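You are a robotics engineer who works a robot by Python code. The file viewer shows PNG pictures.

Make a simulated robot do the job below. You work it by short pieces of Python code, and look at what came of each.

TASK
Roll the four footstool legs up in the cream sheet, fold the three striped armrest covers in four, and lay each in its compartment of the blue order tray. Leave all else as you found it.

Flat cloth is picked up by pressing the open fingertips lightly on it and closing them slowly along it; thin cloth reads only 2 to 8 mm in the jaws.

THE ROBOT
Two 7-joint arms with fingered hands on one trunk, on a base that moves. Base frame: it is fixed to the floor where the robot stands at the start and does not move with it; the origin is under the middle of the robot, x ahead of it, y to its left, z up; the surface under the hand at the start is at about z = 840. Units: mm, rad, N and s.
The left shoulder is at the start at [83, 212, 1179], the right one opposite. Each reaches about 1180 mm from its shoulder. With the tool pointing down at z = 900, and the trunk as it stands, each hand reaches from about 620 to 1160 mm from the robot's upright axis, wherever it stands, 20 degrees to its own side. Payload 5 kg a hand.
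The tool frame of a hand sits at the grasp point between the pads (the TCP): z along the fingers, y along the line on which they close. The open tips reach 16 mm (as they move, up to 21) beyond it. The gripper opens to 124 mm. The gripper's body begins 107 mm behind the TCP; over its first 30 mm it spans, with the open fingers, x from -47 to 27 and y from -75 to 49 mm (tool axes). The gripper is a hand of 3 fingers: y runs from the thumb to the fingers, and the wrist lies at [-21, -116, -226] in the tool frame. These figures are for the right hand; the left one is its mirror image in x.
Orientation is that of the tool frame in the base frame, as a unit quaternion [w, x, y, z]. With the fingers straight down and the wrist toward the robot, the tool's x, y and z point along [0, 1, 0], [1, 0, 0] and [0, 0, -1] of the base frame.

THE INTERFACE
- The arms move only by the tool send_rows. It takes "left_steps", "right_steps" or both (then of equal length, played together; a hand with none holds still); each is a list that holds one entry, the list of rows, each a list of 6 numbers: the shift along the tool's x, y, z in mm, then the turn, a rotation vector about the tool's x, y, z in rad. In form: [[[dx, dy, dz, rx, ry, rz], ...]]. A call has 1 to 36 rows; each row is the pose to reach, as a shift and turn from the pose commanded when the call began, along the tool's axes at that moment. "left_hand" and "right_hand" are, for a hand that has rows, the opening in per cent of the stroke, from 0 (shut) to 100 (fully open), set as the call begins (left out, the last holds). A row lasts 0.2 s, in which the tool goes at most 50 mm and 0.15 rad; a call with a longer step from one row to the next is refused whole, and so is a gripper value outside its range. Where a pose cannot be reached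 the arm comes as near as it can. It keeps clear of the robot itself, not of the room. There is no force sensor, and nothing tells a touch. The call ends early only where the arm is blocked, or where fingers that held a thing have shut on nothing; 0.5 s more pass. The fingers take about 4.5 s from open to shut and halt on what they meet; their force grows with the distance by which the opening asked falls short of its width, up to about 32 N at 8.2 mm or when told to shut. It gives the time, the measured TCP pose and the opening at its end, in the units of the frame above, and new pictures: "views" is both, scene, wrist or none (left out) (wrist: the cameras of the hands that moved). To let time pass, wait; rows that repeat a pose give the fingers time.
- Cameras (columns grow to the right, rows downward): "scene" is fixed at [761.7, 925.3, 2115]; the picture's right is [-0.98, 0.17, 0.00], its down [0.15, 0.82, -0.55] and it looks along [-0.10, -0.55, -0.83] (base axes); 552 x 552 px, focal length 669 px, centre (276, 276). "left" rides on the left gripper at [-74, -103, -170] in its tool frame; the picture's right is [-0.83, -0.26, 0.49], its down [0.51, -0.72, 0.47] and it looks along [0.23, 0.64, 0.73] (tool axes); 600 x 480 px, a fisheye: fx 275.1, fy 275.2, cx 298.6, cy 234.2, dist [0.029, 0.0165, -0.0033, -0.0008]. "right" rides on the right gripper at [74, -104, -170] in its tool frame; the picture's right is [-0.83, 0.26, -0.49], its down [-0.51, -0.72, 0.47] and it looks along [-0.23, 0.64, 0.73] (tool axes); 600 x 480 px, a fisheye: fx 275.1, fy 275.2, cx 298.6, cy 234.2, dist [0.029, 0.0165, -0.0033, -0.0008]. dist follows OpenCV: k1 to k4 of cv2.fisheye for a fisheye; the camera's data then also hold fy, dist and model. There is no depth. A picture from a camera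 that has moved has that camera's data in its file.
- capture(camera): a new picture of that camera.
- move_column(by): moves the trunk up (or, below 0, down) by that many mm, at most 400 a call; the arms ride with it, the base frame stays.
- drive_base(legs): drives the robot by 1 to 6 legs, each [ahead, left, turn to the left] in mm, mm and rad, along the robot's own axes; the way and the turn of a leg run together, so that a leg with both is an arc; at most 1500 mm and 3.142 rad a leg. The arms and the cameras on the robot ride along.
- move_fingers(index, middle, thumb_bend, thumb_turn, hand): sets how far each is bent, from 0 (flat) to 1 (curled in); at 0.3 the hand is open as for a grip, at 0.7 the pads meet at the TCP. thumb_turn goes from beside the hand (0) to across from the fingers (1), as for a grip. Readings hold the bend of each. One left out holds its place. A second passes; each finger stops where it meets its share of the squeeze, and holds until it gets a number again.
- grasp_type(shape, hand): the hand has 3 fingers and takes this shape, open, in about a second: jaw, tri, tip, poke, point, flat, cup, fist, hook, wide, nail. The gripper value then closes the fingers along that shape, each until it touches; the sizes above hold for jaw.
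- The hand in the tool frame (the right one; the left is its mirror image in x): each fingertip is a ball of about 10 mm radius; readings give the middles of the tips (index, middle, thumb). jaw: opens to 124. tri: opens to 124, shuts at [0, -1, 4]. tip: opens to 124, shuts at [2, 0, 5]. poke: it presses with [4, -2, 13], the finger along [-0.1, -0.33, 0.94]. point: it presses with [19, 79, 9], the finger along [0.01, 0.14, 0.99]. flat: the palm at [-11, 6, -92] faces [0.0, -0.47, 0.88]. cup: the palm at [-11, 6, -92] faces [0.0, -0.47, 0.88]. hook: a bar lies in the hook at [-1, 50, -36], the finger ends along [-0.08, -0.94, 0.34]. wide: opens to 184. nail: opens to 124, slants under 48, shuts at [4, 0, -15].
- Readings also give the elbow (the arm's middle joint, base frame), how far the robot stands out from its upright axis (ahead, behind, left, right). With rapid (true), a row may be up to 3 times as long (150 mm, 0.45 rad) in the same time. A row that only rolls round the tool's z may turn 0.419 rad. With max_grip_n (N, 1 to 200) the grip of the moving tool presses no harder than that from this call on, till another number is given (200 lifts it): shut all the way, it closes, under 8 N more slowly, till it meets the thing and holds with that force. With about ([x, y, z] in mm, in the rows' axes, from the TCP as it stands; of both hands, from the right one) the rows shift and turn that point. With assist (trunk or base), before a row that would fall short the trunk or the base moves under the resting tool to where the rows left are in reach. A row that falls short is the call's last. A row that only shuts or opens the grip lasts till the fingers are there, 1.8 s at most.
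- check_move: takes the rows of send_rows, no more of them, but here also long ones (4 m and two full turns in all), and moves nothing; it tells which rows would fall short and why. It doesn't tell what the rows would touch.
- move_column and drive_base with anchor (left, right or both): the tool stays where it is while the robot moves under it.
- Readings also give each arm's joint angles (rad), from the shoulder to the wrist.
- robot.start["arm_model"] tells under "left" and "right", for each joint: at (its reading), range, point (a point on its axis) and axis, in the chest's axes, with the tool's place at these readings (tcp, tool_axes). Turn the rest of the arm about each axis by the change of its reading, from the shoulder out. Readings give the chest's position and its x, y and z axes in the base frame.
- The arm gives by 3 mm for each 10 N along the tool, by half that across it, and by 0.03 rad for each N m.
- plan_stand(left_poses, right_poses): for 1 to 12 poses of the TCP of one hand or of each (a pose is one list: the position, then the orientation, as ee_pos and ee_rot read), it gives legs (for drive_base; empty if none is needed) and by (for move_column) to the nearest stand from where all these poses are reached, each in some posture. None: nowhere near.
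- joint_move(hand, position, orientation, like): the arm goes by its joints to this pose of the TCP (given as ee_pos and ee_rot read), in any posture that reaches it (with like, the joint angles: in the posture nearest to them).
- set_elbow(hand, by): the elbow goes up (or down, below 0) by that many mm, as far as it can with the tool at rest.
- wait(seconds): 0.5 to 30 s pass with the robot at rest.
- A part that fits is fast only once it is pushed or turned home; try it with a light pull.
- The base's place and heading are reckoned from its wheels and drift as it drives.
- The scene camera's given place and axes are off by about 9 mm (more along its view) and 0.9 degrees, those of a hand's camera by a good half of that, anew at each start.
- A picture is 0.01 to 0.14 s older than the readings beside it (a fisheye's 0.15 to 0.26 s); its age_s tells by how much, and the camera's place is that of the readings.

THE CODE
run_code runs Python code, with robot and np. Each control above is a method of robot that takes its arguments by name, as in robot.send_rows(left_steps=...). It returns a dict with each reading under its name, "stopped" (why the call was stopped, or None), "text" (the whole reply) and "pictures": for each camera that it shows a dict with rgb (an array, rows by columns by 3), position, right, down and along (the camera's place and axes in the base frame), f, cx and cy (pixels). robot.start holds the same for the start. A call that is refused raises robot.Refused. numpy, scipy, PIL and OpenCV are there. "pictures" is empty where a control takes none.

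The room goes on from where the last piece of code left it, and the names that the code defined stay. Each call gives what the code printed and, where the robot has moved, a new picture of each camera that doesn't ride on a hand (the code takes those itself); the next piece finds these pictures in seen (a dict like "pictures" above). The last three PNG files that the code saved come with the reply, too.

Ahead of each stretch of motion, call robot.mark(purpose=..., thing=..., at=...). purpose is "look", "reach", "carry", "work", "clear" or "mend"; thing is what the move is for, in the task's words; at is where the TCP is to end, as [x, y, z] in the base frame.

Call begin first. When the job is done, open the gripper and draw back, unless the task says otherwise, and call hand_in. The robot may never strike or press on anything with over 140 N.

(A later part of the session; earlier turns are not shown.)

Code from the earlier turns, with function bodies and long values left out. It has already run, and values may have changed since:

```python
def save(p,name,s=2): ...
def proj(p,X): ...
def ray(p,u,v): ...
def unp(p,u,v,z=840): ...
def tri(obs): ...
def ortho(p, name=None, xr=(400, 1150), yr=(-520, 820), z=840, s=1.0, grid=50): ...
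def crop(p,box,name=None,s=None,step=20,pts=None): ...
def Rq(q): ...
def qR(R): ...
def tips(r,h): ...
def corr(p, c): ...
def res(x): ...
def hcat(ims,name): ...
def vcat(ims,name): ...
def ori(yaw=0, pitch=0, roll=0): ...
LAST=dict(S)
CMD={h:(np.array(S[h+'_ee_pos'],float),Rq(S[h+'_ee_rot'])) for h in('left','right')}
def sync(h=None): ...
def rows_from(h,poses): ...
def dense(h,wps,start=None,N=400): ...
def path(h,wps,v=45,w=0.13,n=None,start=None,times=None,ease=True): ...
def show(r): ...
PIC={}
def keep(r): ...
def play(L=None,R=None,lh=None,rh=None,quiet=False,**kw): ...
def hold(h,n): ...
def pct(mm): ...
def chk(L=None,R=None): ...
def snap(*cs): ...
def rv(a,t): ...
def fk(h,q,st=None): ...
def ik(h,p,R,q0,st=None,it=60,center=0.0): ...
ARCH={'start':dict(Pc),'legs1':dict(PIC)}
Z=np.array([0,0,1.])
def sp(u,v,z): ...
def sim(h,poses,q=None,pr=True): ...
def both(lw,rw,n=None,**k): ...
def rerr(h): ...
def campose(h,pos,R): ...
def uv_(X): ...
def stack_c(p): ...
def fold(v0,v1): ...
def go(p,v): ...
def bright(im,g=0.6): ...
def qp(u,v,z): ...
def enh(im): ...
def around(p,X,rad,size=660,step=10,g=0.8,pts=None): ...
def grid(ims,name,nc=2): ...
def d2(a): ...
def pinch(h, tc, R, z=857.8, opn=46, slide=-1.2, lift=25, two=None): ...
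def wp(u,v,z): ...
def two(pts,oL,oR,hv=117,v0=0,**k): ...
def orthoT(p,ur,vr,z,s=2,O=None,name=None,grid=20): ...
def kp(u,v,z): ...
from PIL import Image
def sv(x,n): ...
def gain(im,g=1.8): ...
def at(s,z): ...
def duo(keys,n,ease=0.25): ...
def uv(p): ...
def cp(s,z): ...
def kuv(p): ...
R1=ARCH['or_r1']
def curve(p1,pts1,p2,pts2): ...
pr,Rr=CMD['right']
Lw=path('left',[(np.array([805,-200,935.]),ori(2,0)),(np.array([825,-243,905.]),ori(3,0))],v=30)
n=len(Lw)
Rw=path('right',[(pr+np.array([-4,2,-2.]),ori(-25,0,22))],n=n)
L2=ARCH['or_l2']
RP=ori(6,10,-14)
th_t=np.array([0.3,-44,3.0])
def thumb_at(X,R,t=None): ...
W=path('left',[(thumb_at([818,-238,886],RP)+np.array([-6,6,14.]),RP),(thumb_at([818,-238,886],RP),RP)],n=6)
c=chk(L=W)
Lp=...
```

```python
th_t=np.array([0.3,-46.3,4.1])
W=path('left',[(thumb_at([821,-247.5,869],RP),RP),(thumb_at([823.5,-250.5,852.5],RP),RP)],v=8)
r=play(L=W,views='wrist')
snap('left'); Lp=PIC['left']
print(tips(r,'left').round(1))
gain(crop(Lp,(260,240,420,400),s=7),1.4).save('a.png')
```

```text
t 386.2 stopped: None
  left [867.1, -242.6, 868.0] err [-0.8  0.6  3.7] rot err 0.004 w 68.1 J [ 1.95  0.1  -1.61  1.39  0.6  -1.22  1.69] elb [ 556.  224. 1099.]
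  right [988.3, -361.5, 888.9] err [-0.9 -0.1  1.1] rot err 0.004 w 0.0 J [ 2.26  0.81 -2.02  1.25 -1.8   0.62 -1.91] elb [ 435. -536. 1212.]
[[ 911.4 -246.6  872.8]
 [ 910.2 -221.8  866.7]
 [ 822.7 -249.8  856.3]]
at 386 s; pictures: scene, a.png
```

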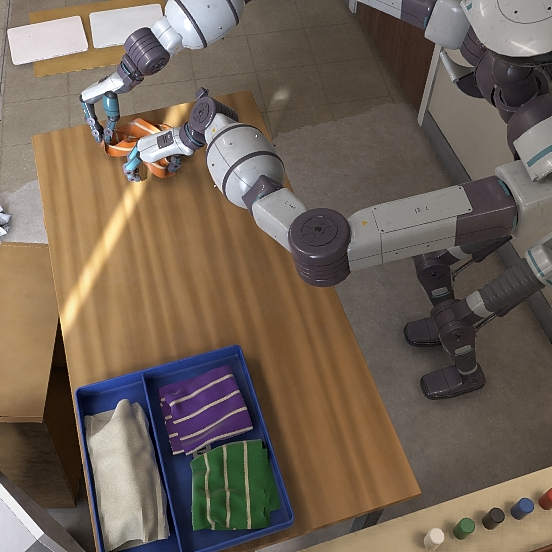

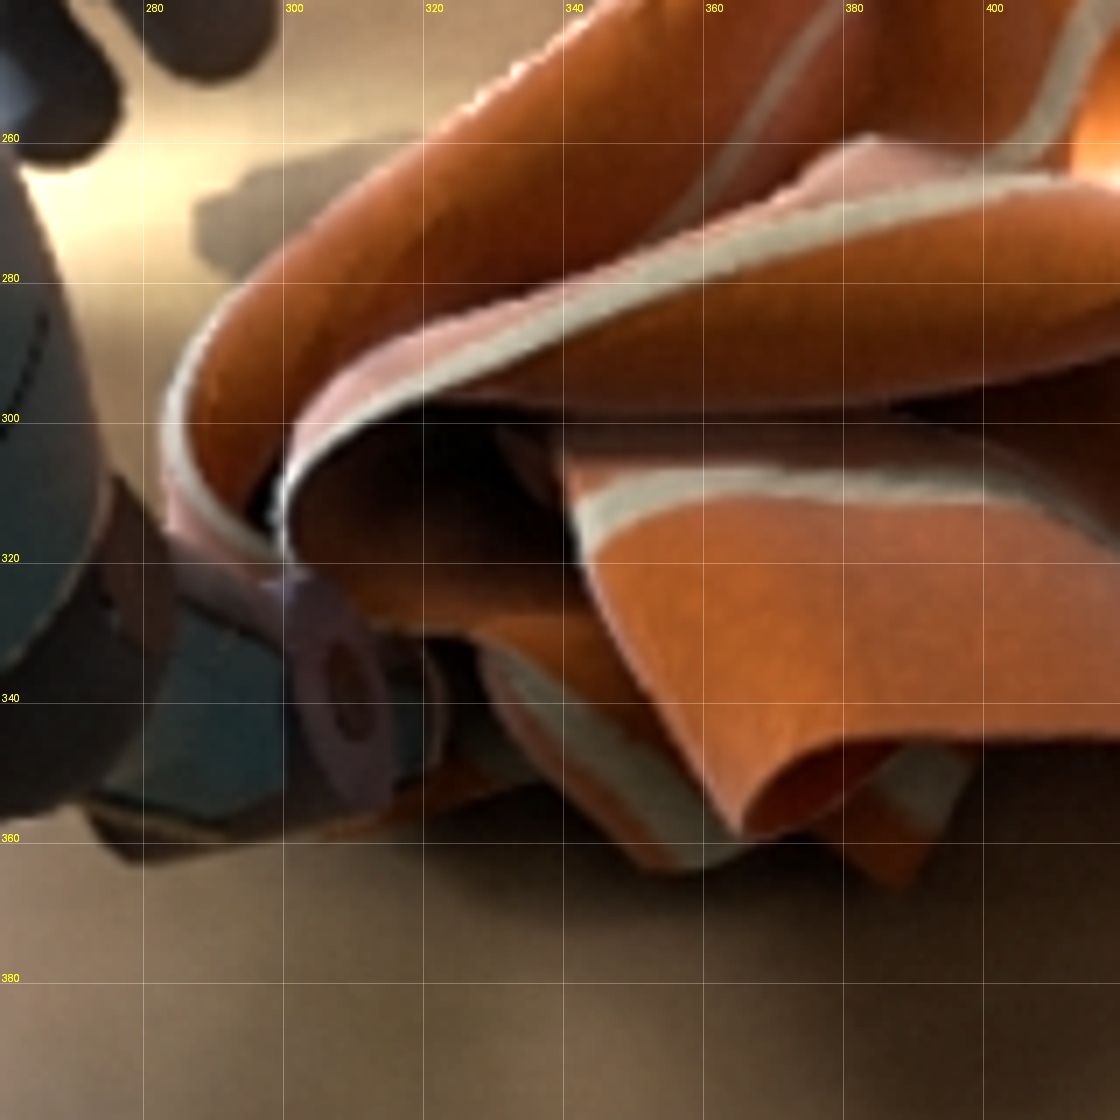

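```python
robot.mark(purpose='work',thing='orange armrest cover',at=[float(x) for x in thumb_at([803,-150,854],RP).round()])
n=12
Lw=path('left',[(thumb_at([815,-225,853.5],RP),RP),(thumb_at([803,-145,853.5],RP),RP)],n=n)
Rw=path('right',[(np.array([1031,-243,876.]),ori(-28,0,24))],n=n)
c=chk(L=Lw,R=Rw); sim('right',Rw); sim('left',Lw)
if 'every row' in c['text']:
    r=play(L=Lw,R=Rw,views='both')
    snap('left','right'); Lp=PIC['left']
    print(tips(r,'left').round(1))
    Image.fromarray(Lp['rgb']).resize((1200,960),Image.LANCZOS).save('l.png')
    Image.fromarray(PIC['right']['rgb']).resize((1200,960),Image.LANCZOS).save('r.png')
```

```text
every row is in reach
left fingertips at the last pose, as now bent (base frame): [[892.0, -141.0, 870.0], [890.0, -117.0, 864.0], [803.0, -145.0, 854.0]]
right fingertips at the last pose, as now bent (base frame): [[1040.0, -235.0, 876.0], [1026.0, -255.0, 867.0], [1021.0, -236.0, 873.0]]
right max err 0.1 0.000 lowest elbow [ 491. -461. 1204.] end q [ 2.21  0.62 -2.01  1.18 -1.92  0.65 -1.65] end elbow [ 491. -461. 1204.]
left max err 0.1 0.000 lowest elbow [ 554.  229. 1098.] end q [ 1.95  0.32 -1.62  1.62  0.58 -1.23  1.71] end elbow [ 540.  331. 1101.]
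t 389.5 stopped: None
  left [846.6, -138.1, 868.1] err [-0.8 -0.4  2.8] rot err 0.008 w 70.7 J [ 1.96  0.33 -1.61  1.63  0.59 -1.23  1.71] elb [ 541.  331. 1102.]
  right [1030.8, -243.8, 876.6] err [-0.2 -0.8  0.6] rot err 0.005 w 0.0 J [ 2.2   0.62 -1.99  1.18 -1.93  0.65 -1.65] elb [ 490. -464. 1200.]
[[ 891.  -142.   872.7]
 [ 889.7 -117.3  866.5]
 [ 802.1 -145.4  856.7]]
at 390 s; pictures: scene, l.png, r.png
```

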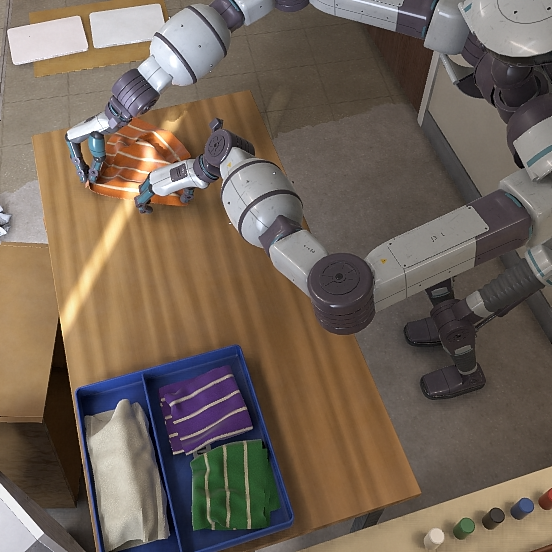

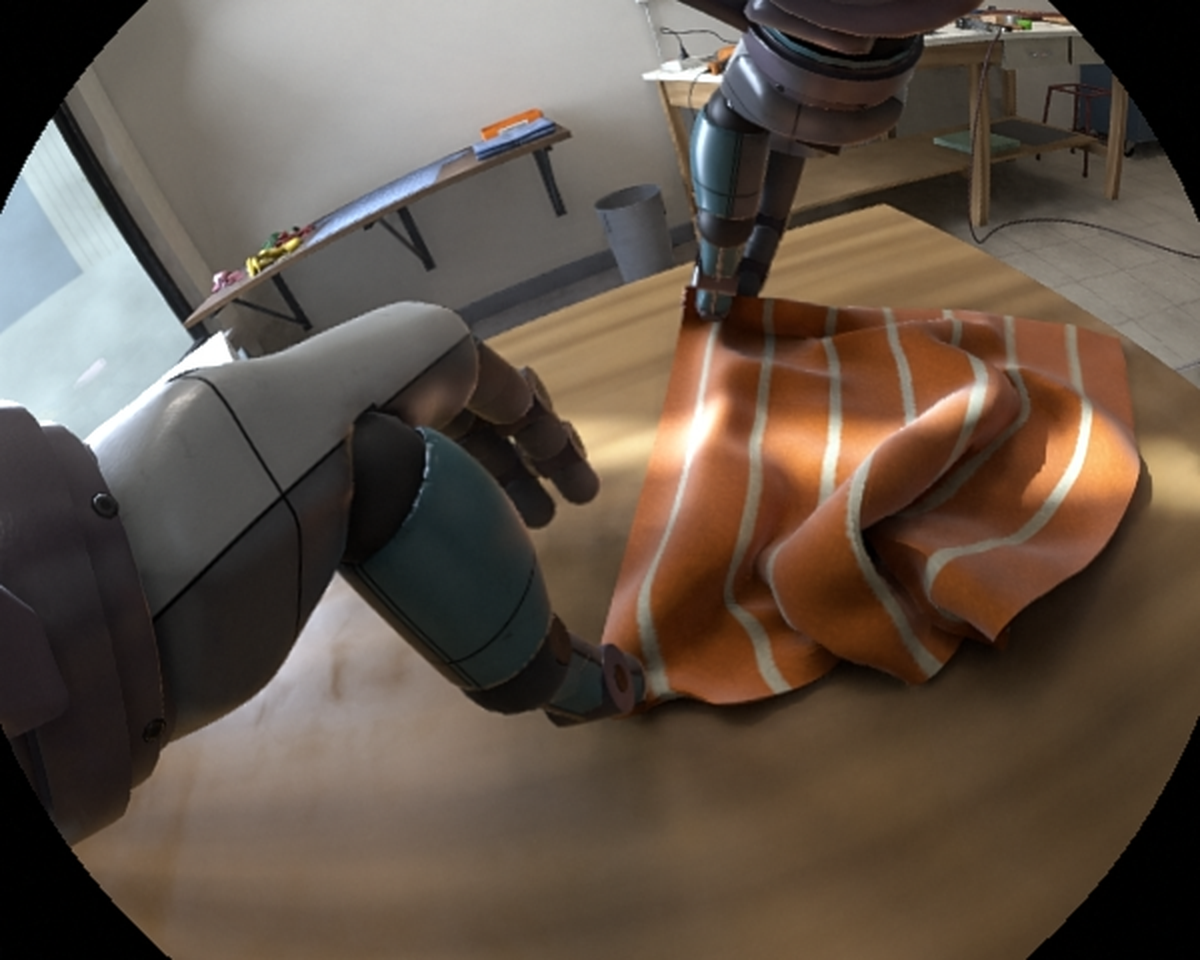

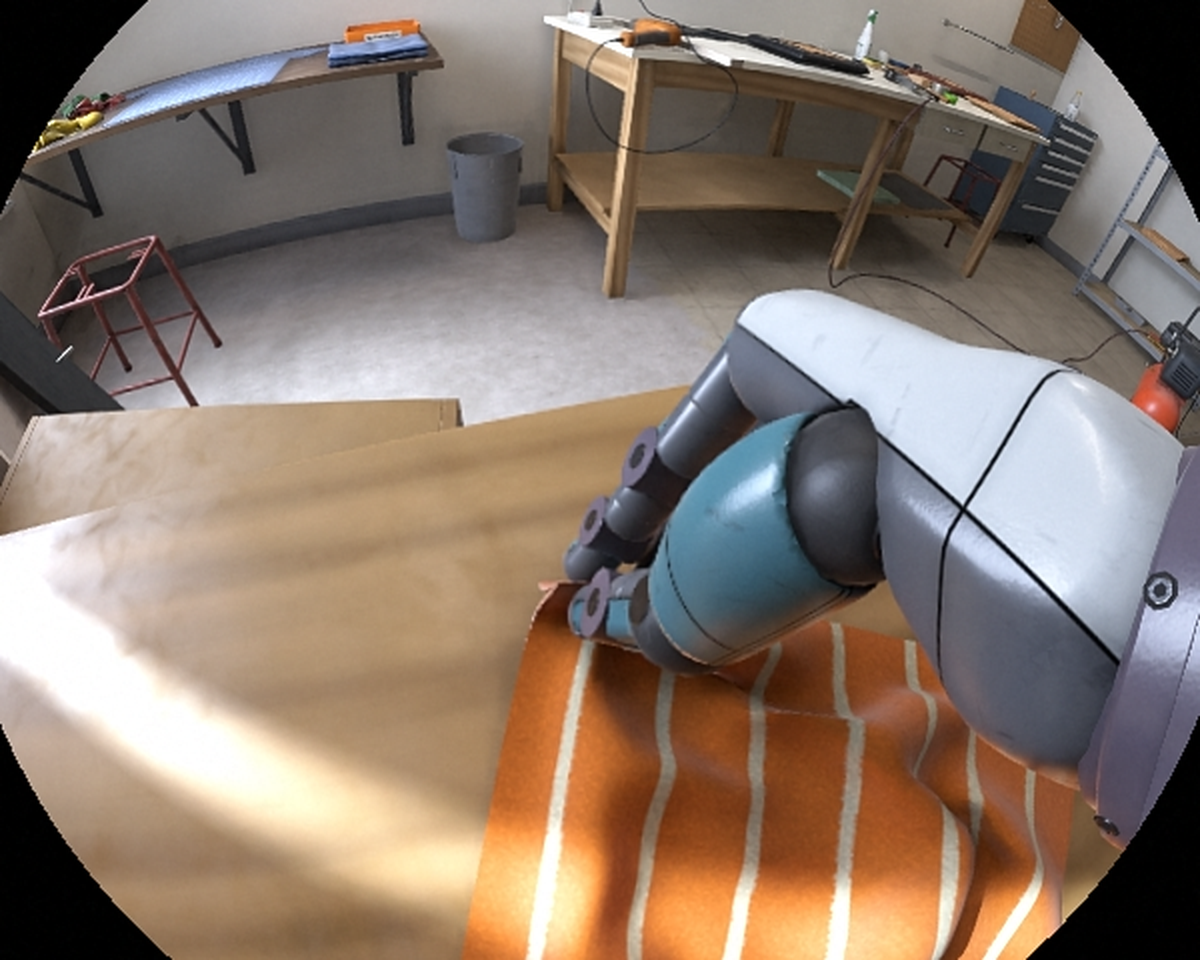

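```python
ortho(Lp,'a.png',xr=(760,920),yr=(-260,-100),z=847,s=6,grid=20)
ortho(PIC['scene'],'b.png',xr=(740,1080),yr=(-480,-100),z=847,s=2.5,grid=20)
```

```text
at 390 s; pictures: a.png, b.png
```

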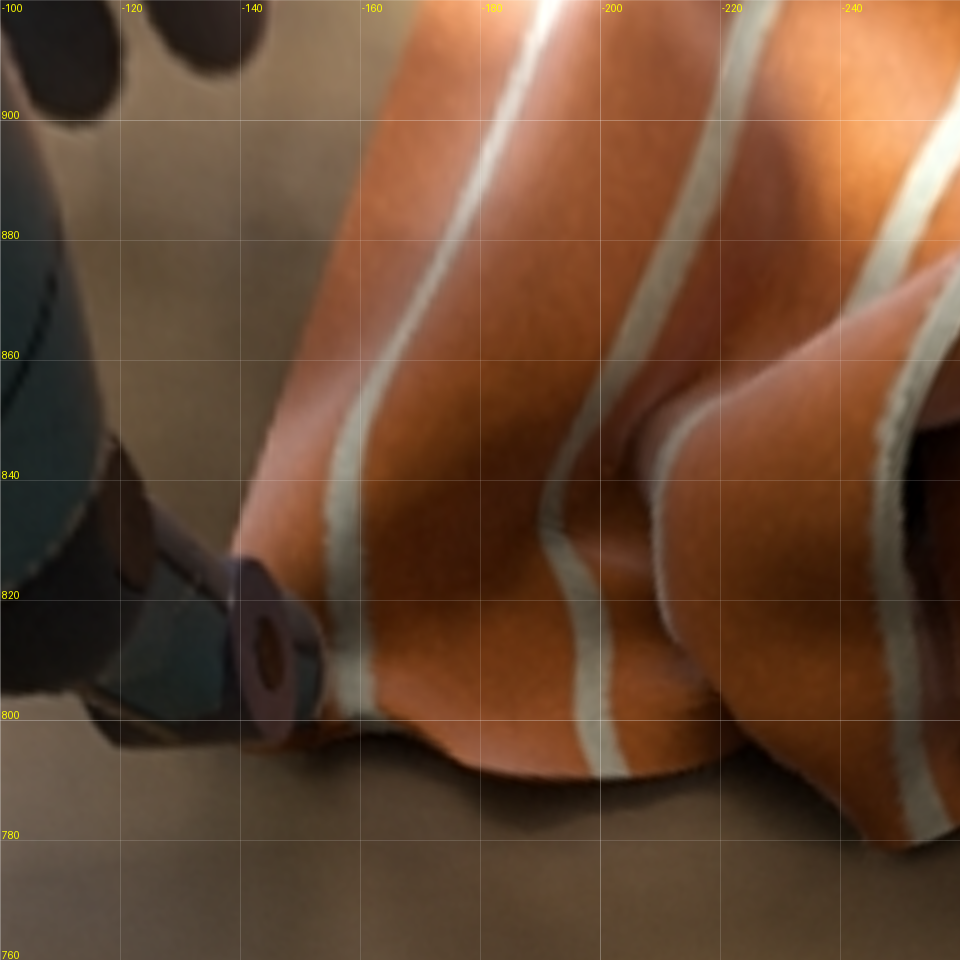

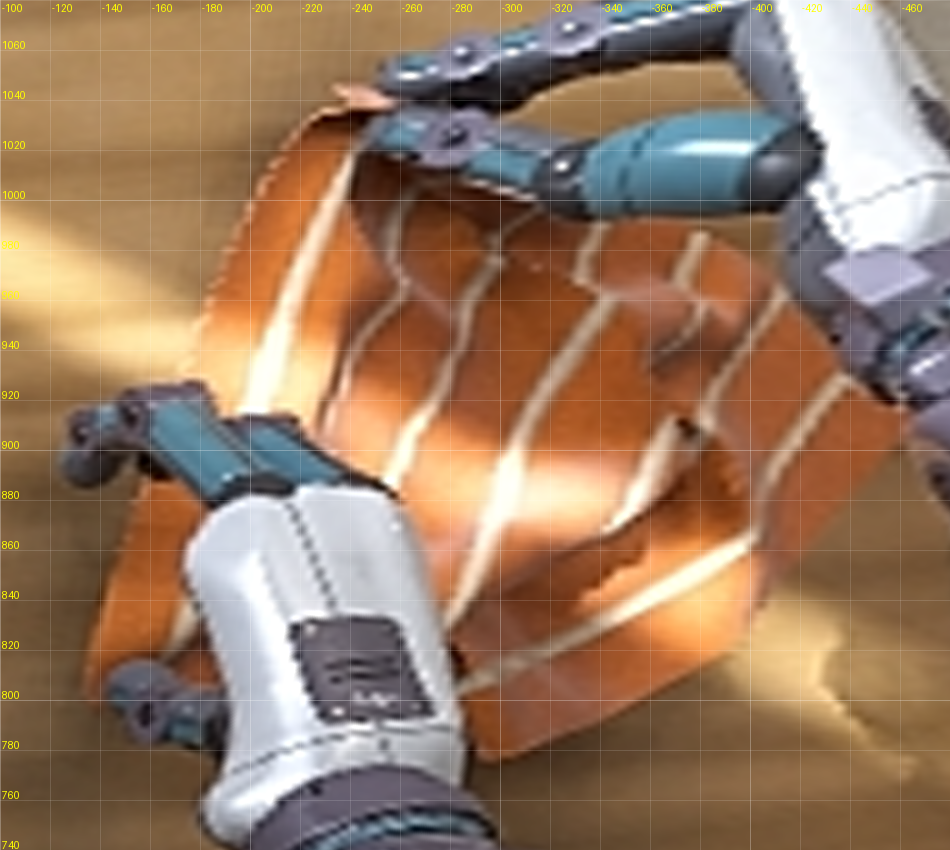

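```python
RL=ori(-14,0.3,-1)
tc=np.array([820.,-160.5,0])
robot.mark(purpose='reach',thing='orange armrest cover',at=[820.,-160.,858.])
pl,Rl=CMD['left']; pr,Rr=CMD['right']
n=8
Lw=path('left',[(pl+np.array([-3,0,20.]),Rl),(tc+Z*888,RL)],n=n)
Rw=path('right',[(pr+np.array([-17,5,0.]),ori(-28,0,26))],n=n)
c=chk(L=Lw,R=Rw)
if 'every row' in c['text']:
    r=play(L=Lw,R=Rw,lh=pct(48),views='wrist')
    snap('left'); Lp=PIC['left']
    print(tips(r,'left').round(1))
    ortho(Lp,'a.png',xr=(760,900),yr=(-240,-100),z=847,s=6,grid=20)
```

```text
every row is in reach
left fingertips at the last pose, as now bent (base frame): [[860.0, -180.0, 883.0], [867.0, -156.0, 883.0], [775.0, -150.0, 884.0]]
right fingertips at the last pose, as now bent (base frame): [[1023.0, -230.0, 877.0], [1009.0, -249.0, 867.0], [1004.0, -231.0, 873.0]]
t 392.0 stopped: None
  left [819.9, -160.2, 887.5] err [-0.1  0.3 -0.5] rot err 0.002 w 47.7 J [ 2.06  0.27 -1.64  1.55  0.93 -1.17  1.19] elb [ 553.  304. 1152.]
  right [1014.8, -238.5, 876.3] err [ 0.8 -0.5  0.3] rot err 0.004 w 0.0 J [ 2.22  0.66 -2.    1.26 -1.99  0.63 -1.56] elb [ 480. -480. 1204.]
[[ 849.7 -177.   883.3]
 [ 855.9 -154.   882.5]
 [ 786.5 -151.8  883.4]]
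at 392 s; pictures: scene, a.png
```

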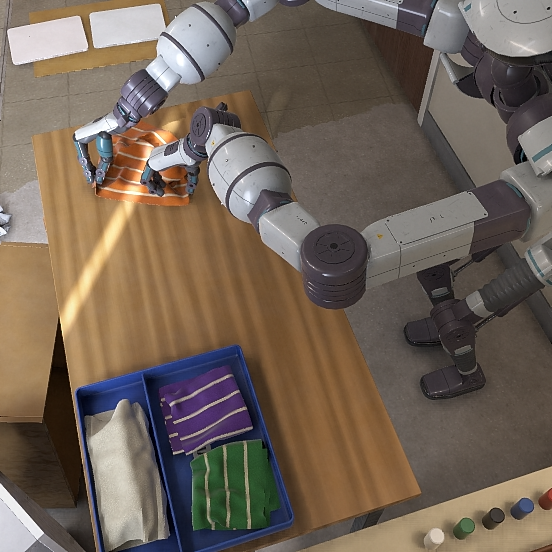

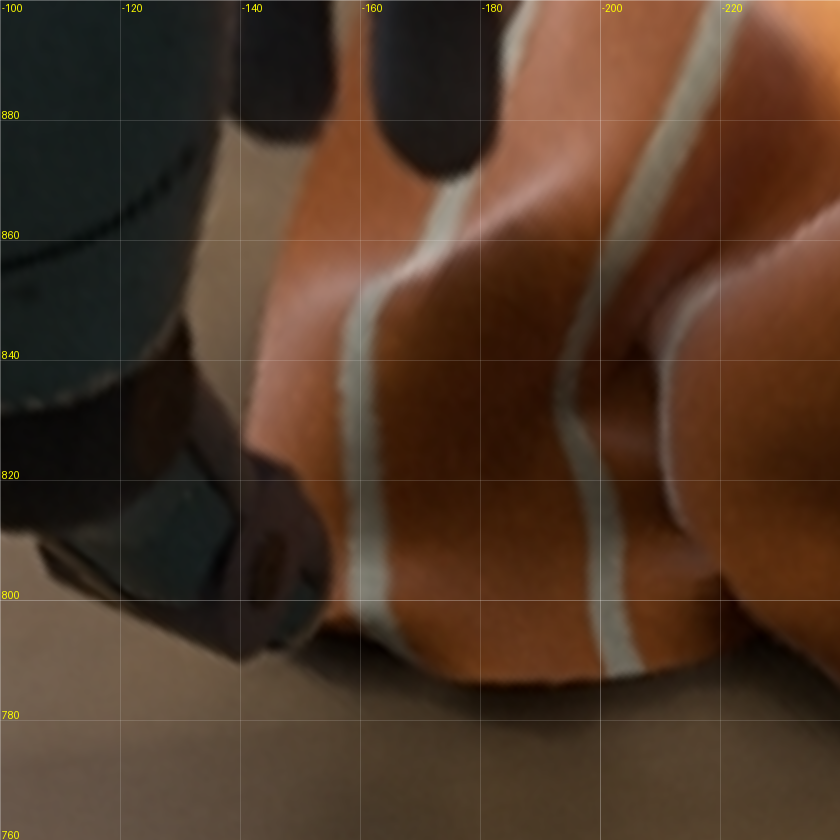

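```python
tc=np.array([815.,-159.5,0])
ims=pinch('left',tc[:2],RL,z=857.3,opn=48,slide=1.0)
p=CMD['left'][0].copy()
r=play(L=path('left',[(p+np.array([0,3,32.]),RL)],v=12),views='both')
snap('left')
hcat([i.crop((220,180,420,400)).resize((600,660),Image.LANCZOS) for i in list(ims)+[Image.fromarray(PIC['left']['rgb'])]],'a.png')
```

```text
down [814.7, -159.3, 859.9] [855.8 855.8 855.7] [-0.004   0.0001  0.0011]
shut [822.0, -161.4, 860.3] 0.0 [[-10.6, 1.8, 4.7], [14.9, 4.1, 2.6], [1.1, -12.4, 3.7]]
t 397.2 stopped: None
  left [822.7, -158.5, 889.4] err [-0.1 -0.1 -0.2] rot err 0.003 w 0.0 J [ 2.06  0.27 -1.63  1.54  0.93 -1.17  1.18] elb [ 553.  305. 1151.]
  right [1013.9, -239.1, 877.1] err [-0.1 -1.1  1.1] rot err 0.004 w 0.0 J [ 2.22  0.66 -2.    1.26 -1.99  0.64 -1.56] elb [ 479. -481. 1204.]
at 397 s; pictures: scene, a.png
```

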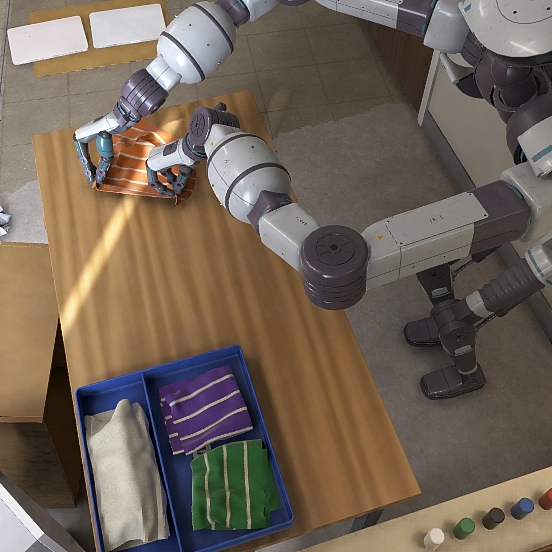

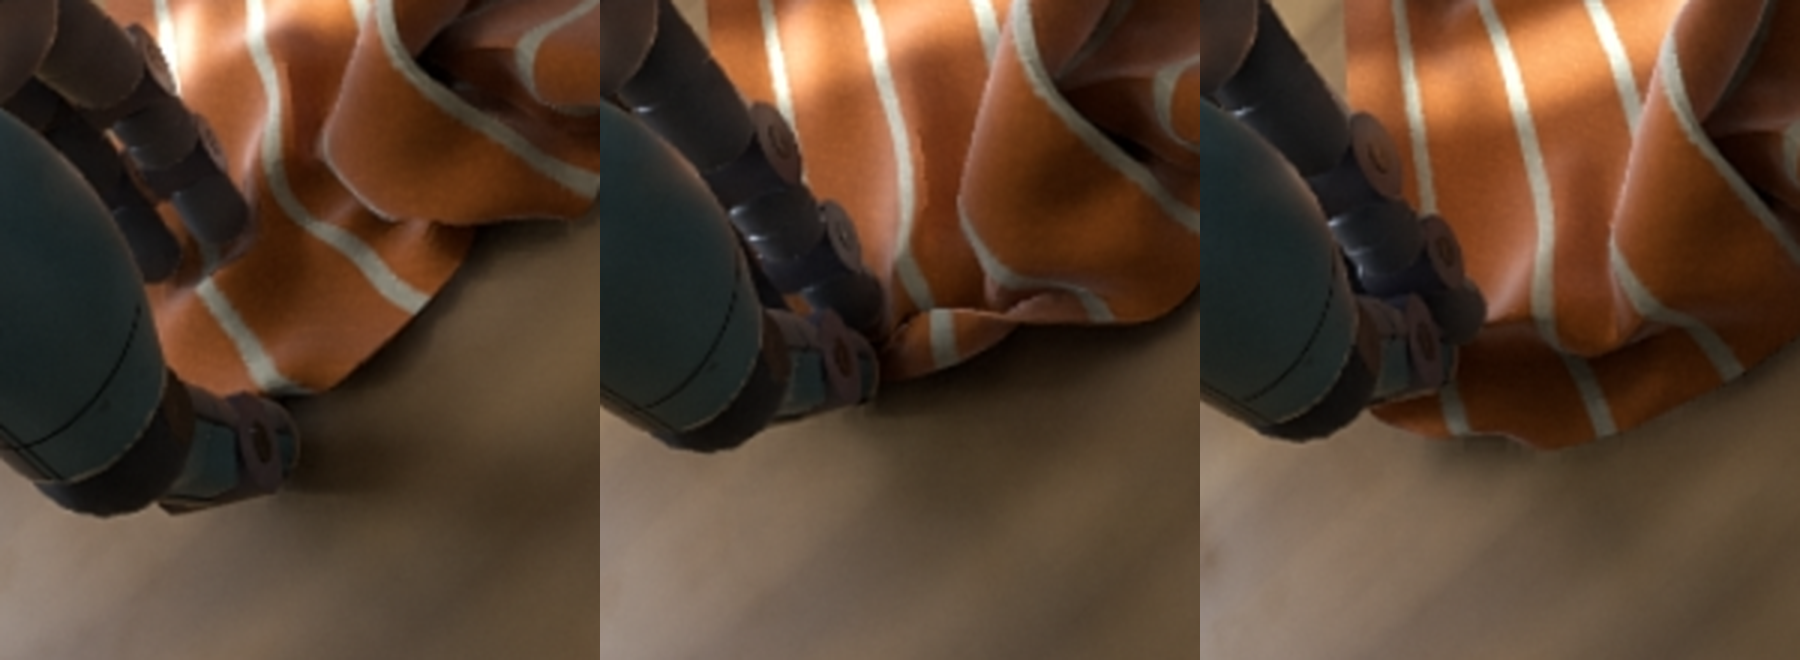

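```python
snap('scene','left'); Lp=PIC['left']
crop(PIC['scene'],(130,150,220,220),s=11).save('b.png')
ortho(Lp,'a.png',xr=(760,900),yr=(-240,-100),z=847,s=6,grid=20)
hcat([gain(i.crop((260,250,380,350)).resize((900,750),Image.LANCZOS),1.8) for i in [ims[1],Image.fromarray(Lp['rgb'])]],'c.png')
print(LAST['left_fingertips'],LAST['left_bend'],LAST['right_fingertips'],LAST['right_bend'])
```

```text
[[-9.7, -1.7, 2.9], [15.9, 5.1, 3.9], [3.1, -8.6, 3.0]] [0.71, 0.71, 0.71, 1.0] [[10.1, 4.0, 4.5], [-15.5, 0.7, 4.2], [-0.1, -12.1, 3.8]] [0.7, 0.72, 0.7, 1.0]
at 397 s; pictures: b.png, a.png, c.png
```

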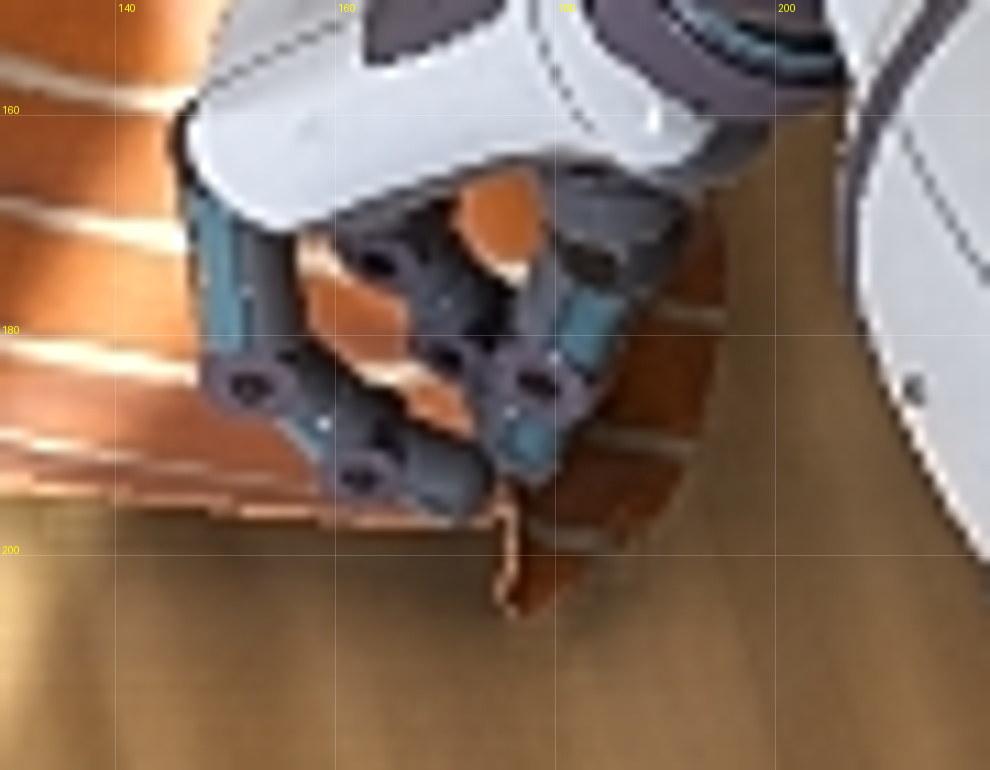

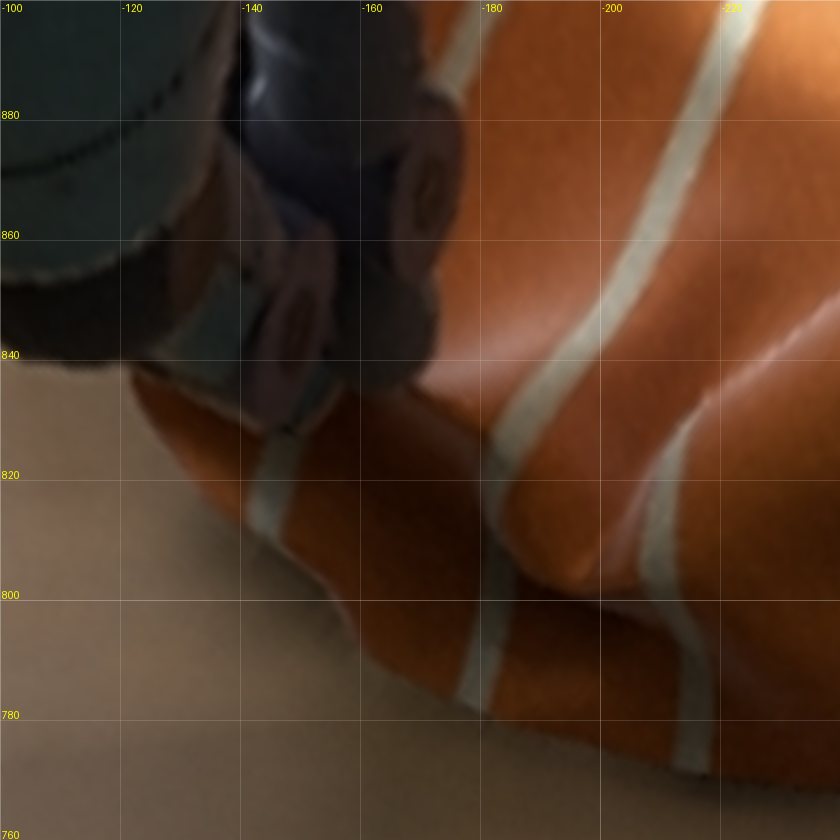

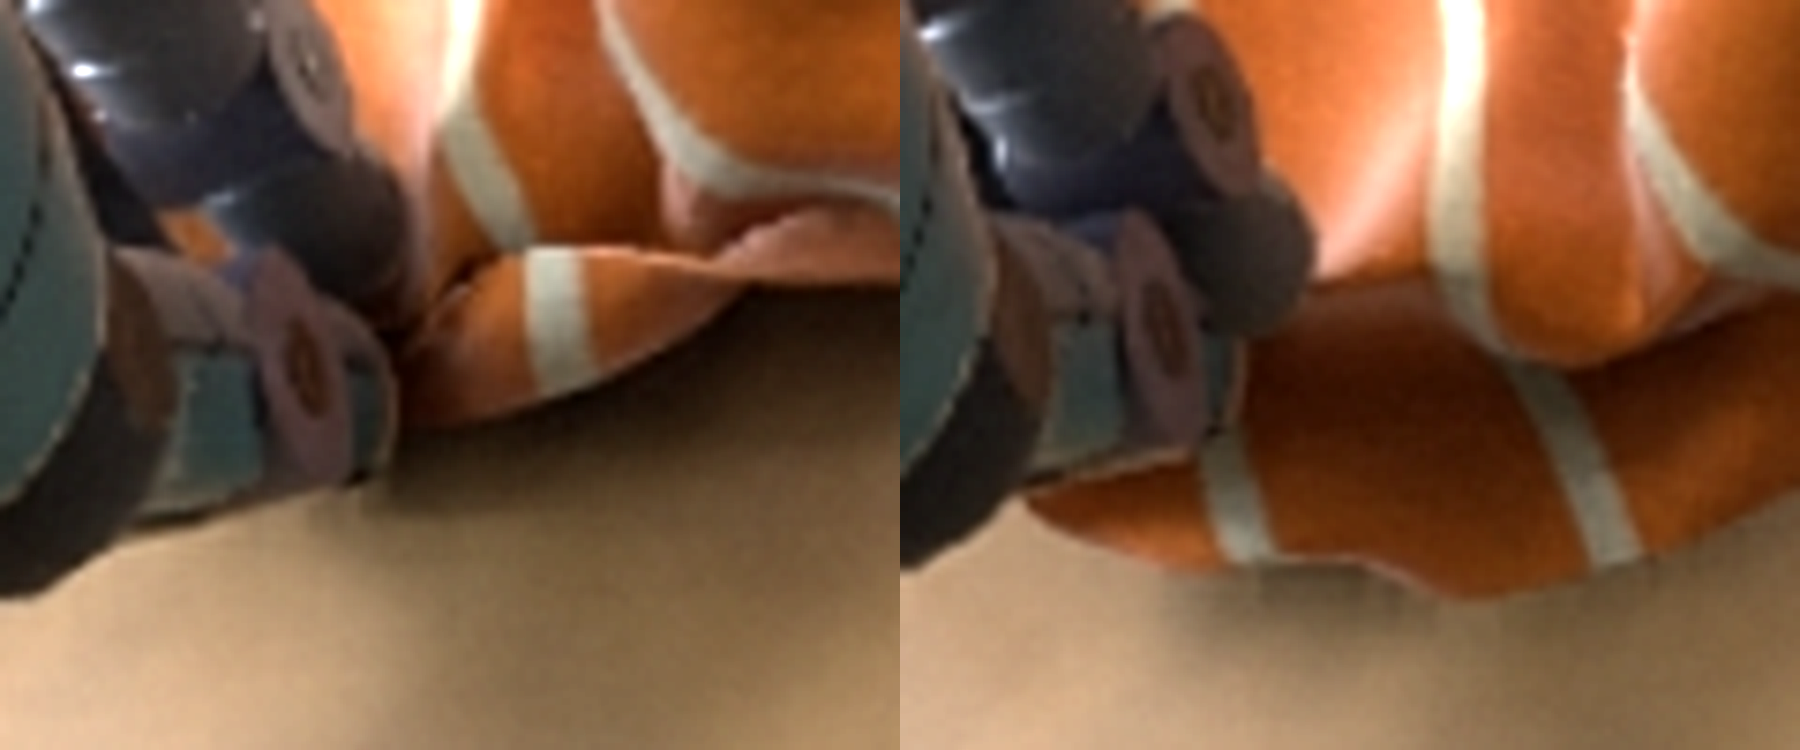

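```python
S=PIC['scene']
print('corner',tri([(S,176.5,205.5),(Lp,277,316)]))
print('s1 end',tri([(S,185.5,198.5),(Lp,306,324.5)]))
print('s2 end',tri([(S,192.5,190),(Lp,356,325)]))
print('tips',tips(LAST,'left').round(), [np.round(proj(S,t),1) for t in tips(LAST,'left')])
print('edge crest at z',[unp(S,175,196.5,z).round() for z in (850,865,880)])
snap('right'); Image.fromarray(PIC['right']['rgb']).resize((1200,960),Image.LANCZOS).save('r.png')
Image.fromarray(Lp['rgb']).resize((1200,960),Image.LANCZOS).save('l.png')
```

```text
corner (array([ 827. , -126.9,  859.9]), array([2.1, 2.1]))
s1 end (array([ 803.2, -145.7,  858.8]), array([1.8, 1.8]))
s2 end (array([ 781.9, -178.7,  847.2]), array([0.3, 0.3]))
tips [[ 819. -168.  887.]
 [ 832. -144.  885.]
 [ 815. -153.  886.]] [array([176.3, 184.8]), array([171.9, 193.1]), array([178.3, 189.1])]
edge crest at z [array([ 827., -163.,  850.]), array([ 826., -150.,  865.]), array([ 825., -137.,  880.])]
at 397 s; pictures: r.png, l.png
```

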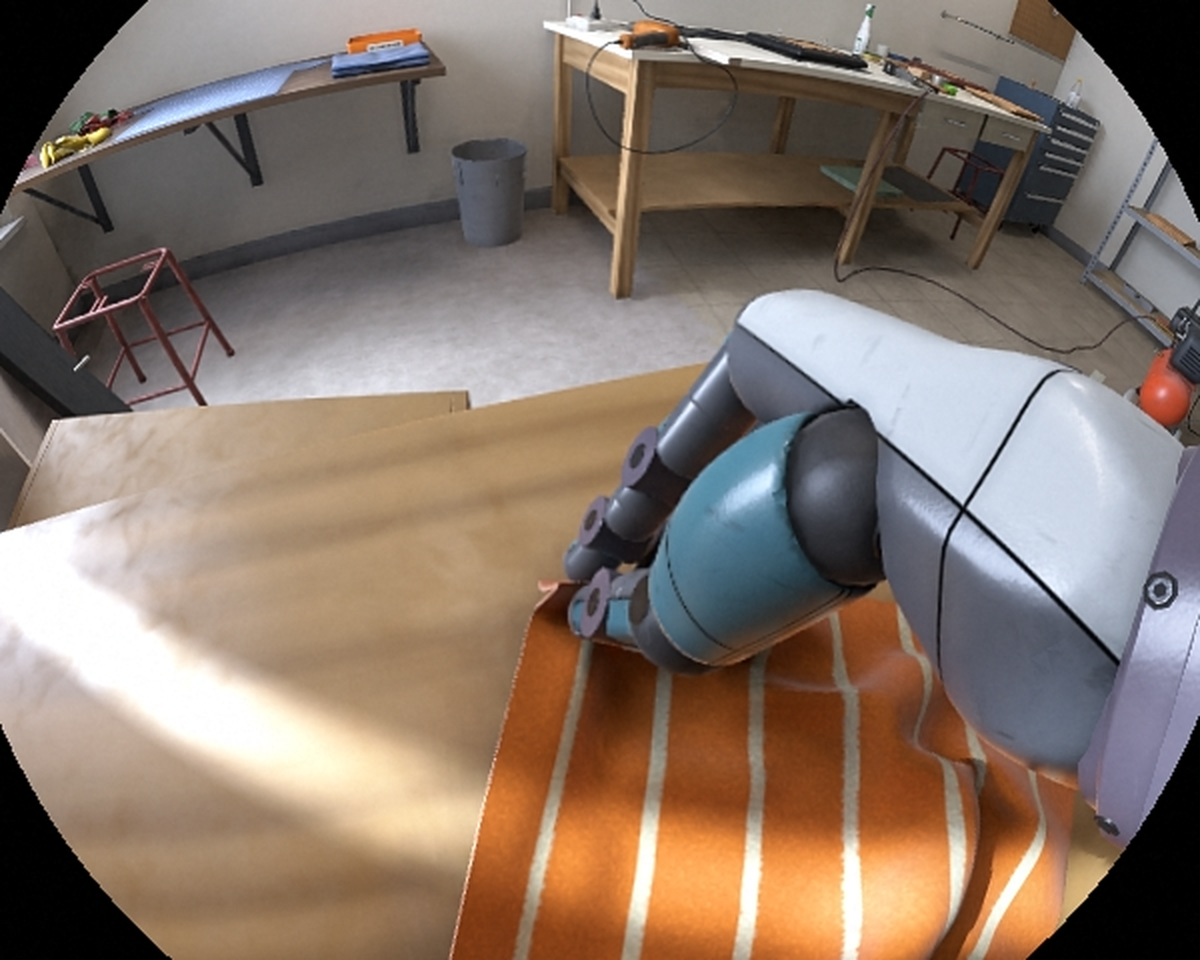

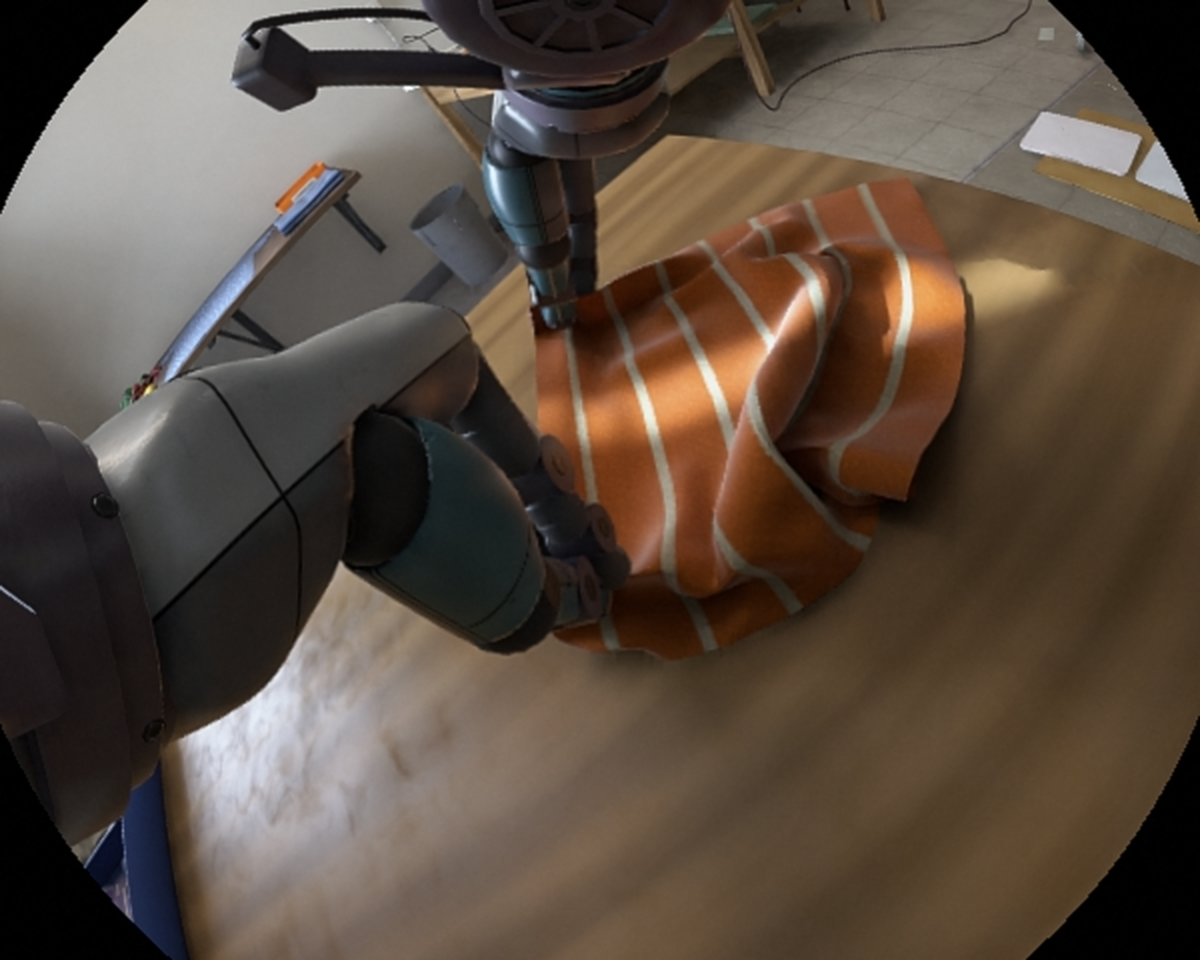

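```python
robot.mark(purpose='mend',thing='orange armrest cover',at=[842.,-165.,858.])
pl,Rl=CMD['left']
g1=np.array([0.93,-0.37,0]); RL=ori(-19,0.3,-1)
p1=pl+g1*4; p1[2]=876; p2=pl+g1*26; p2[2]=865
r=play(L=path('left',[(p1,RL),(p2,RL)],v=9),quiet=True)
p3=pl+g1*18; p3[2]=872
r=play(L=path('left',[(p2+Z*1,RL),(p3,RL)],n=7),lh=pct(42),views='both')
snap('left','scene'); Lp=PIC['left']
print(tips(r,'left').round(1))
ortho(Lp,'a.png',xr=(780,920),yr=(-240,-100),z=847,s=6,grid=20)
crop(PIC['scene'],(130,150,220,220),s=11).save('b.png')
```

```text
t 401.6 stopped: None
  left [839.3, -164.9, 871.6] err [-0.2  0.2 -0.4] rot err 0.006 w 41.8 J [ 2.04  0.26 -1.64  1.48  0.95 -1.09  1.07] elb [ 553.  298. 1141.]
  right [1014.0, -239.0, 877.0] err [ 0. -1.  1.] rot err 0.004 w 0.0 J [ 2.22  0.66 -2.    1.27 -1.99  0.64 -1.56] elb [ 479. -481. 1203.]
[[ 865.7 -183.5  866.6]
 [ 873.6 -161.   866.2]
 [ 809.2 -154.9  868.6]]
at 402 s; pictures: scene, a.png, b.png
```

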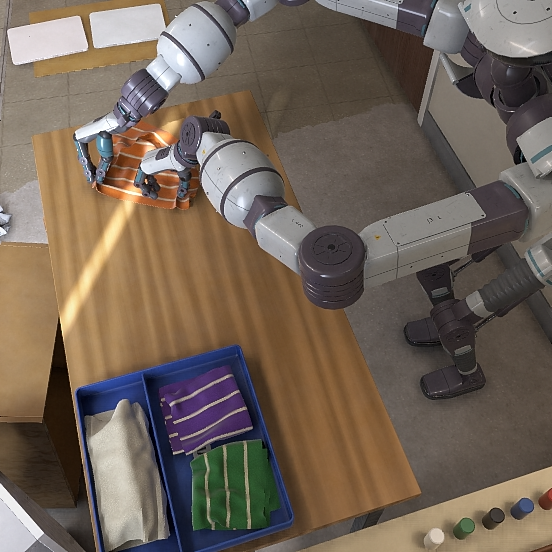

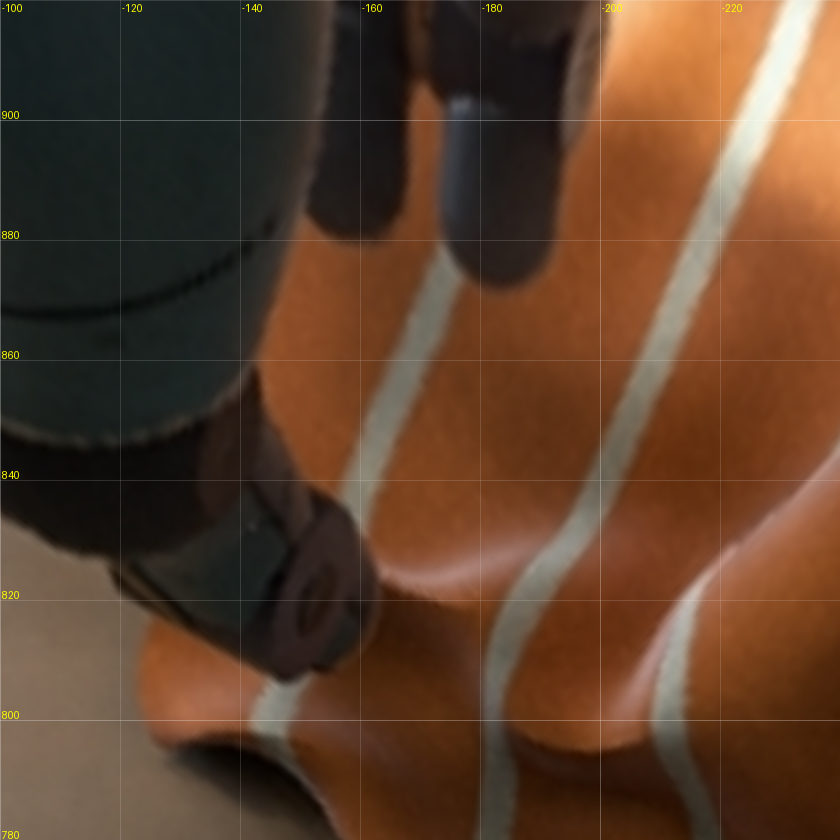

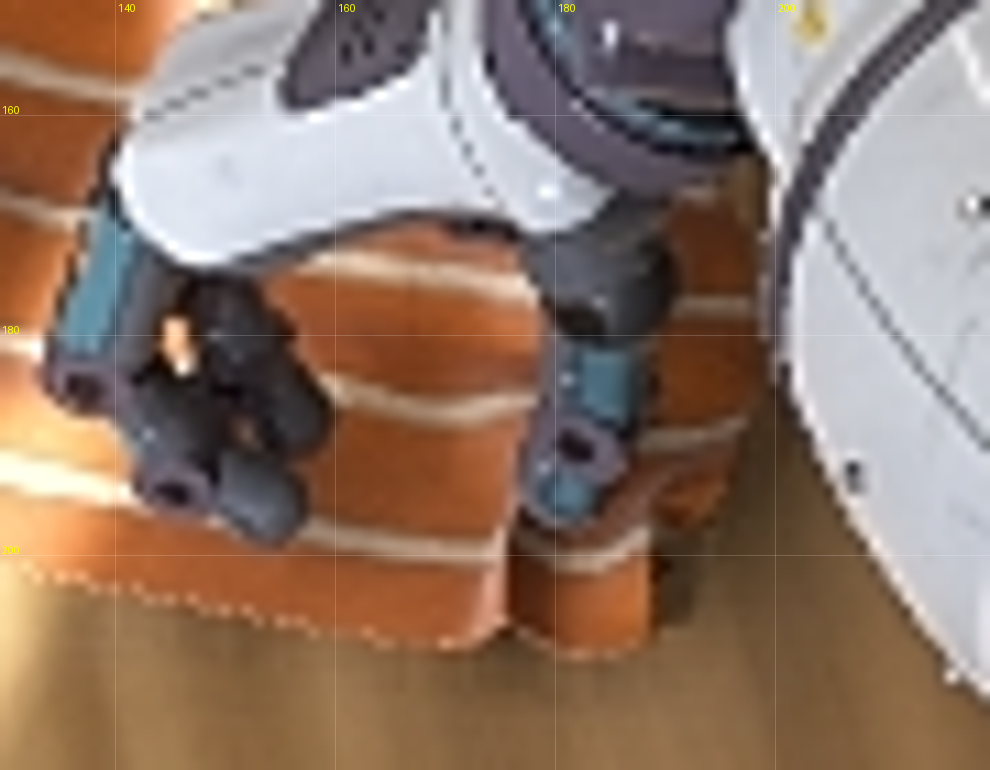

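```python
RL=ori(-18,0.3,-1)
tc=np.array([823.,-150.5,0])
pr,Rr=CMD['right']; pl,Rl=CMD['left']
n=6
Lw=path('left',[(np.array([830,-156,882.]),RL),(tc+Z*880,RL)],n=n)
Rw=path('right',[(np.array([986,-227,877.]),ori(-28,0,30))],n=n)
c=chk(L=Lw,R=Rw)
if 'every row' in c['text']:
    r=play(L=Lw,R=Rw,lh=pct(32),views='wrist')
    snap('left'); Lp=PIC['left']
    print(tips(r,'left').round(1))
    ortho(Lp,'a.png',xr=(770,910),yr=(-230,-90),z=847,s=6,grid=20)
    snap('scene'); crop(PIC['scene'],(130,150,220,220),s=11).save('b.png')
```

```text
every row is in reach
left fingertips at the last pose, as now bent (base frame): [[849.0, -169.0, 875.0], [857.0, -146.0, 875.0], [792.0, -141.0, 877.0]]
right fingertips at the last pose, as now bent (base frame): [[995.0, -219.0, 879.0], [982.0, -238.0, 867.0], [976.0, -220.0, 874.0]]
t 403.3 stopped: None
  left [822.4, -150.1, 880.0] err [-0.6  0.4  0. ] rot err 0.002 w 32.9 J [ 2.06  0.3  -1.65  1.55  0.95 -1.12  1.11] elb [ 550.  317. 1148.]
  right [985.8, -227.4, 877.7] err [-0.2 -0.4  0.7] rot err 0.003 w 0.0 J [ 2.21  0.73 -1.98  1.4  -2.12  0.62 -1.41] elb [ 461. -506. 1200.]
[[ 844.4 -166.6  875.7]
 [ 850.7 -143.6  874.9]
 [ 797.4 -142.   876.5]]
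at 403 s; pictures: scene, a.png, b.png
```

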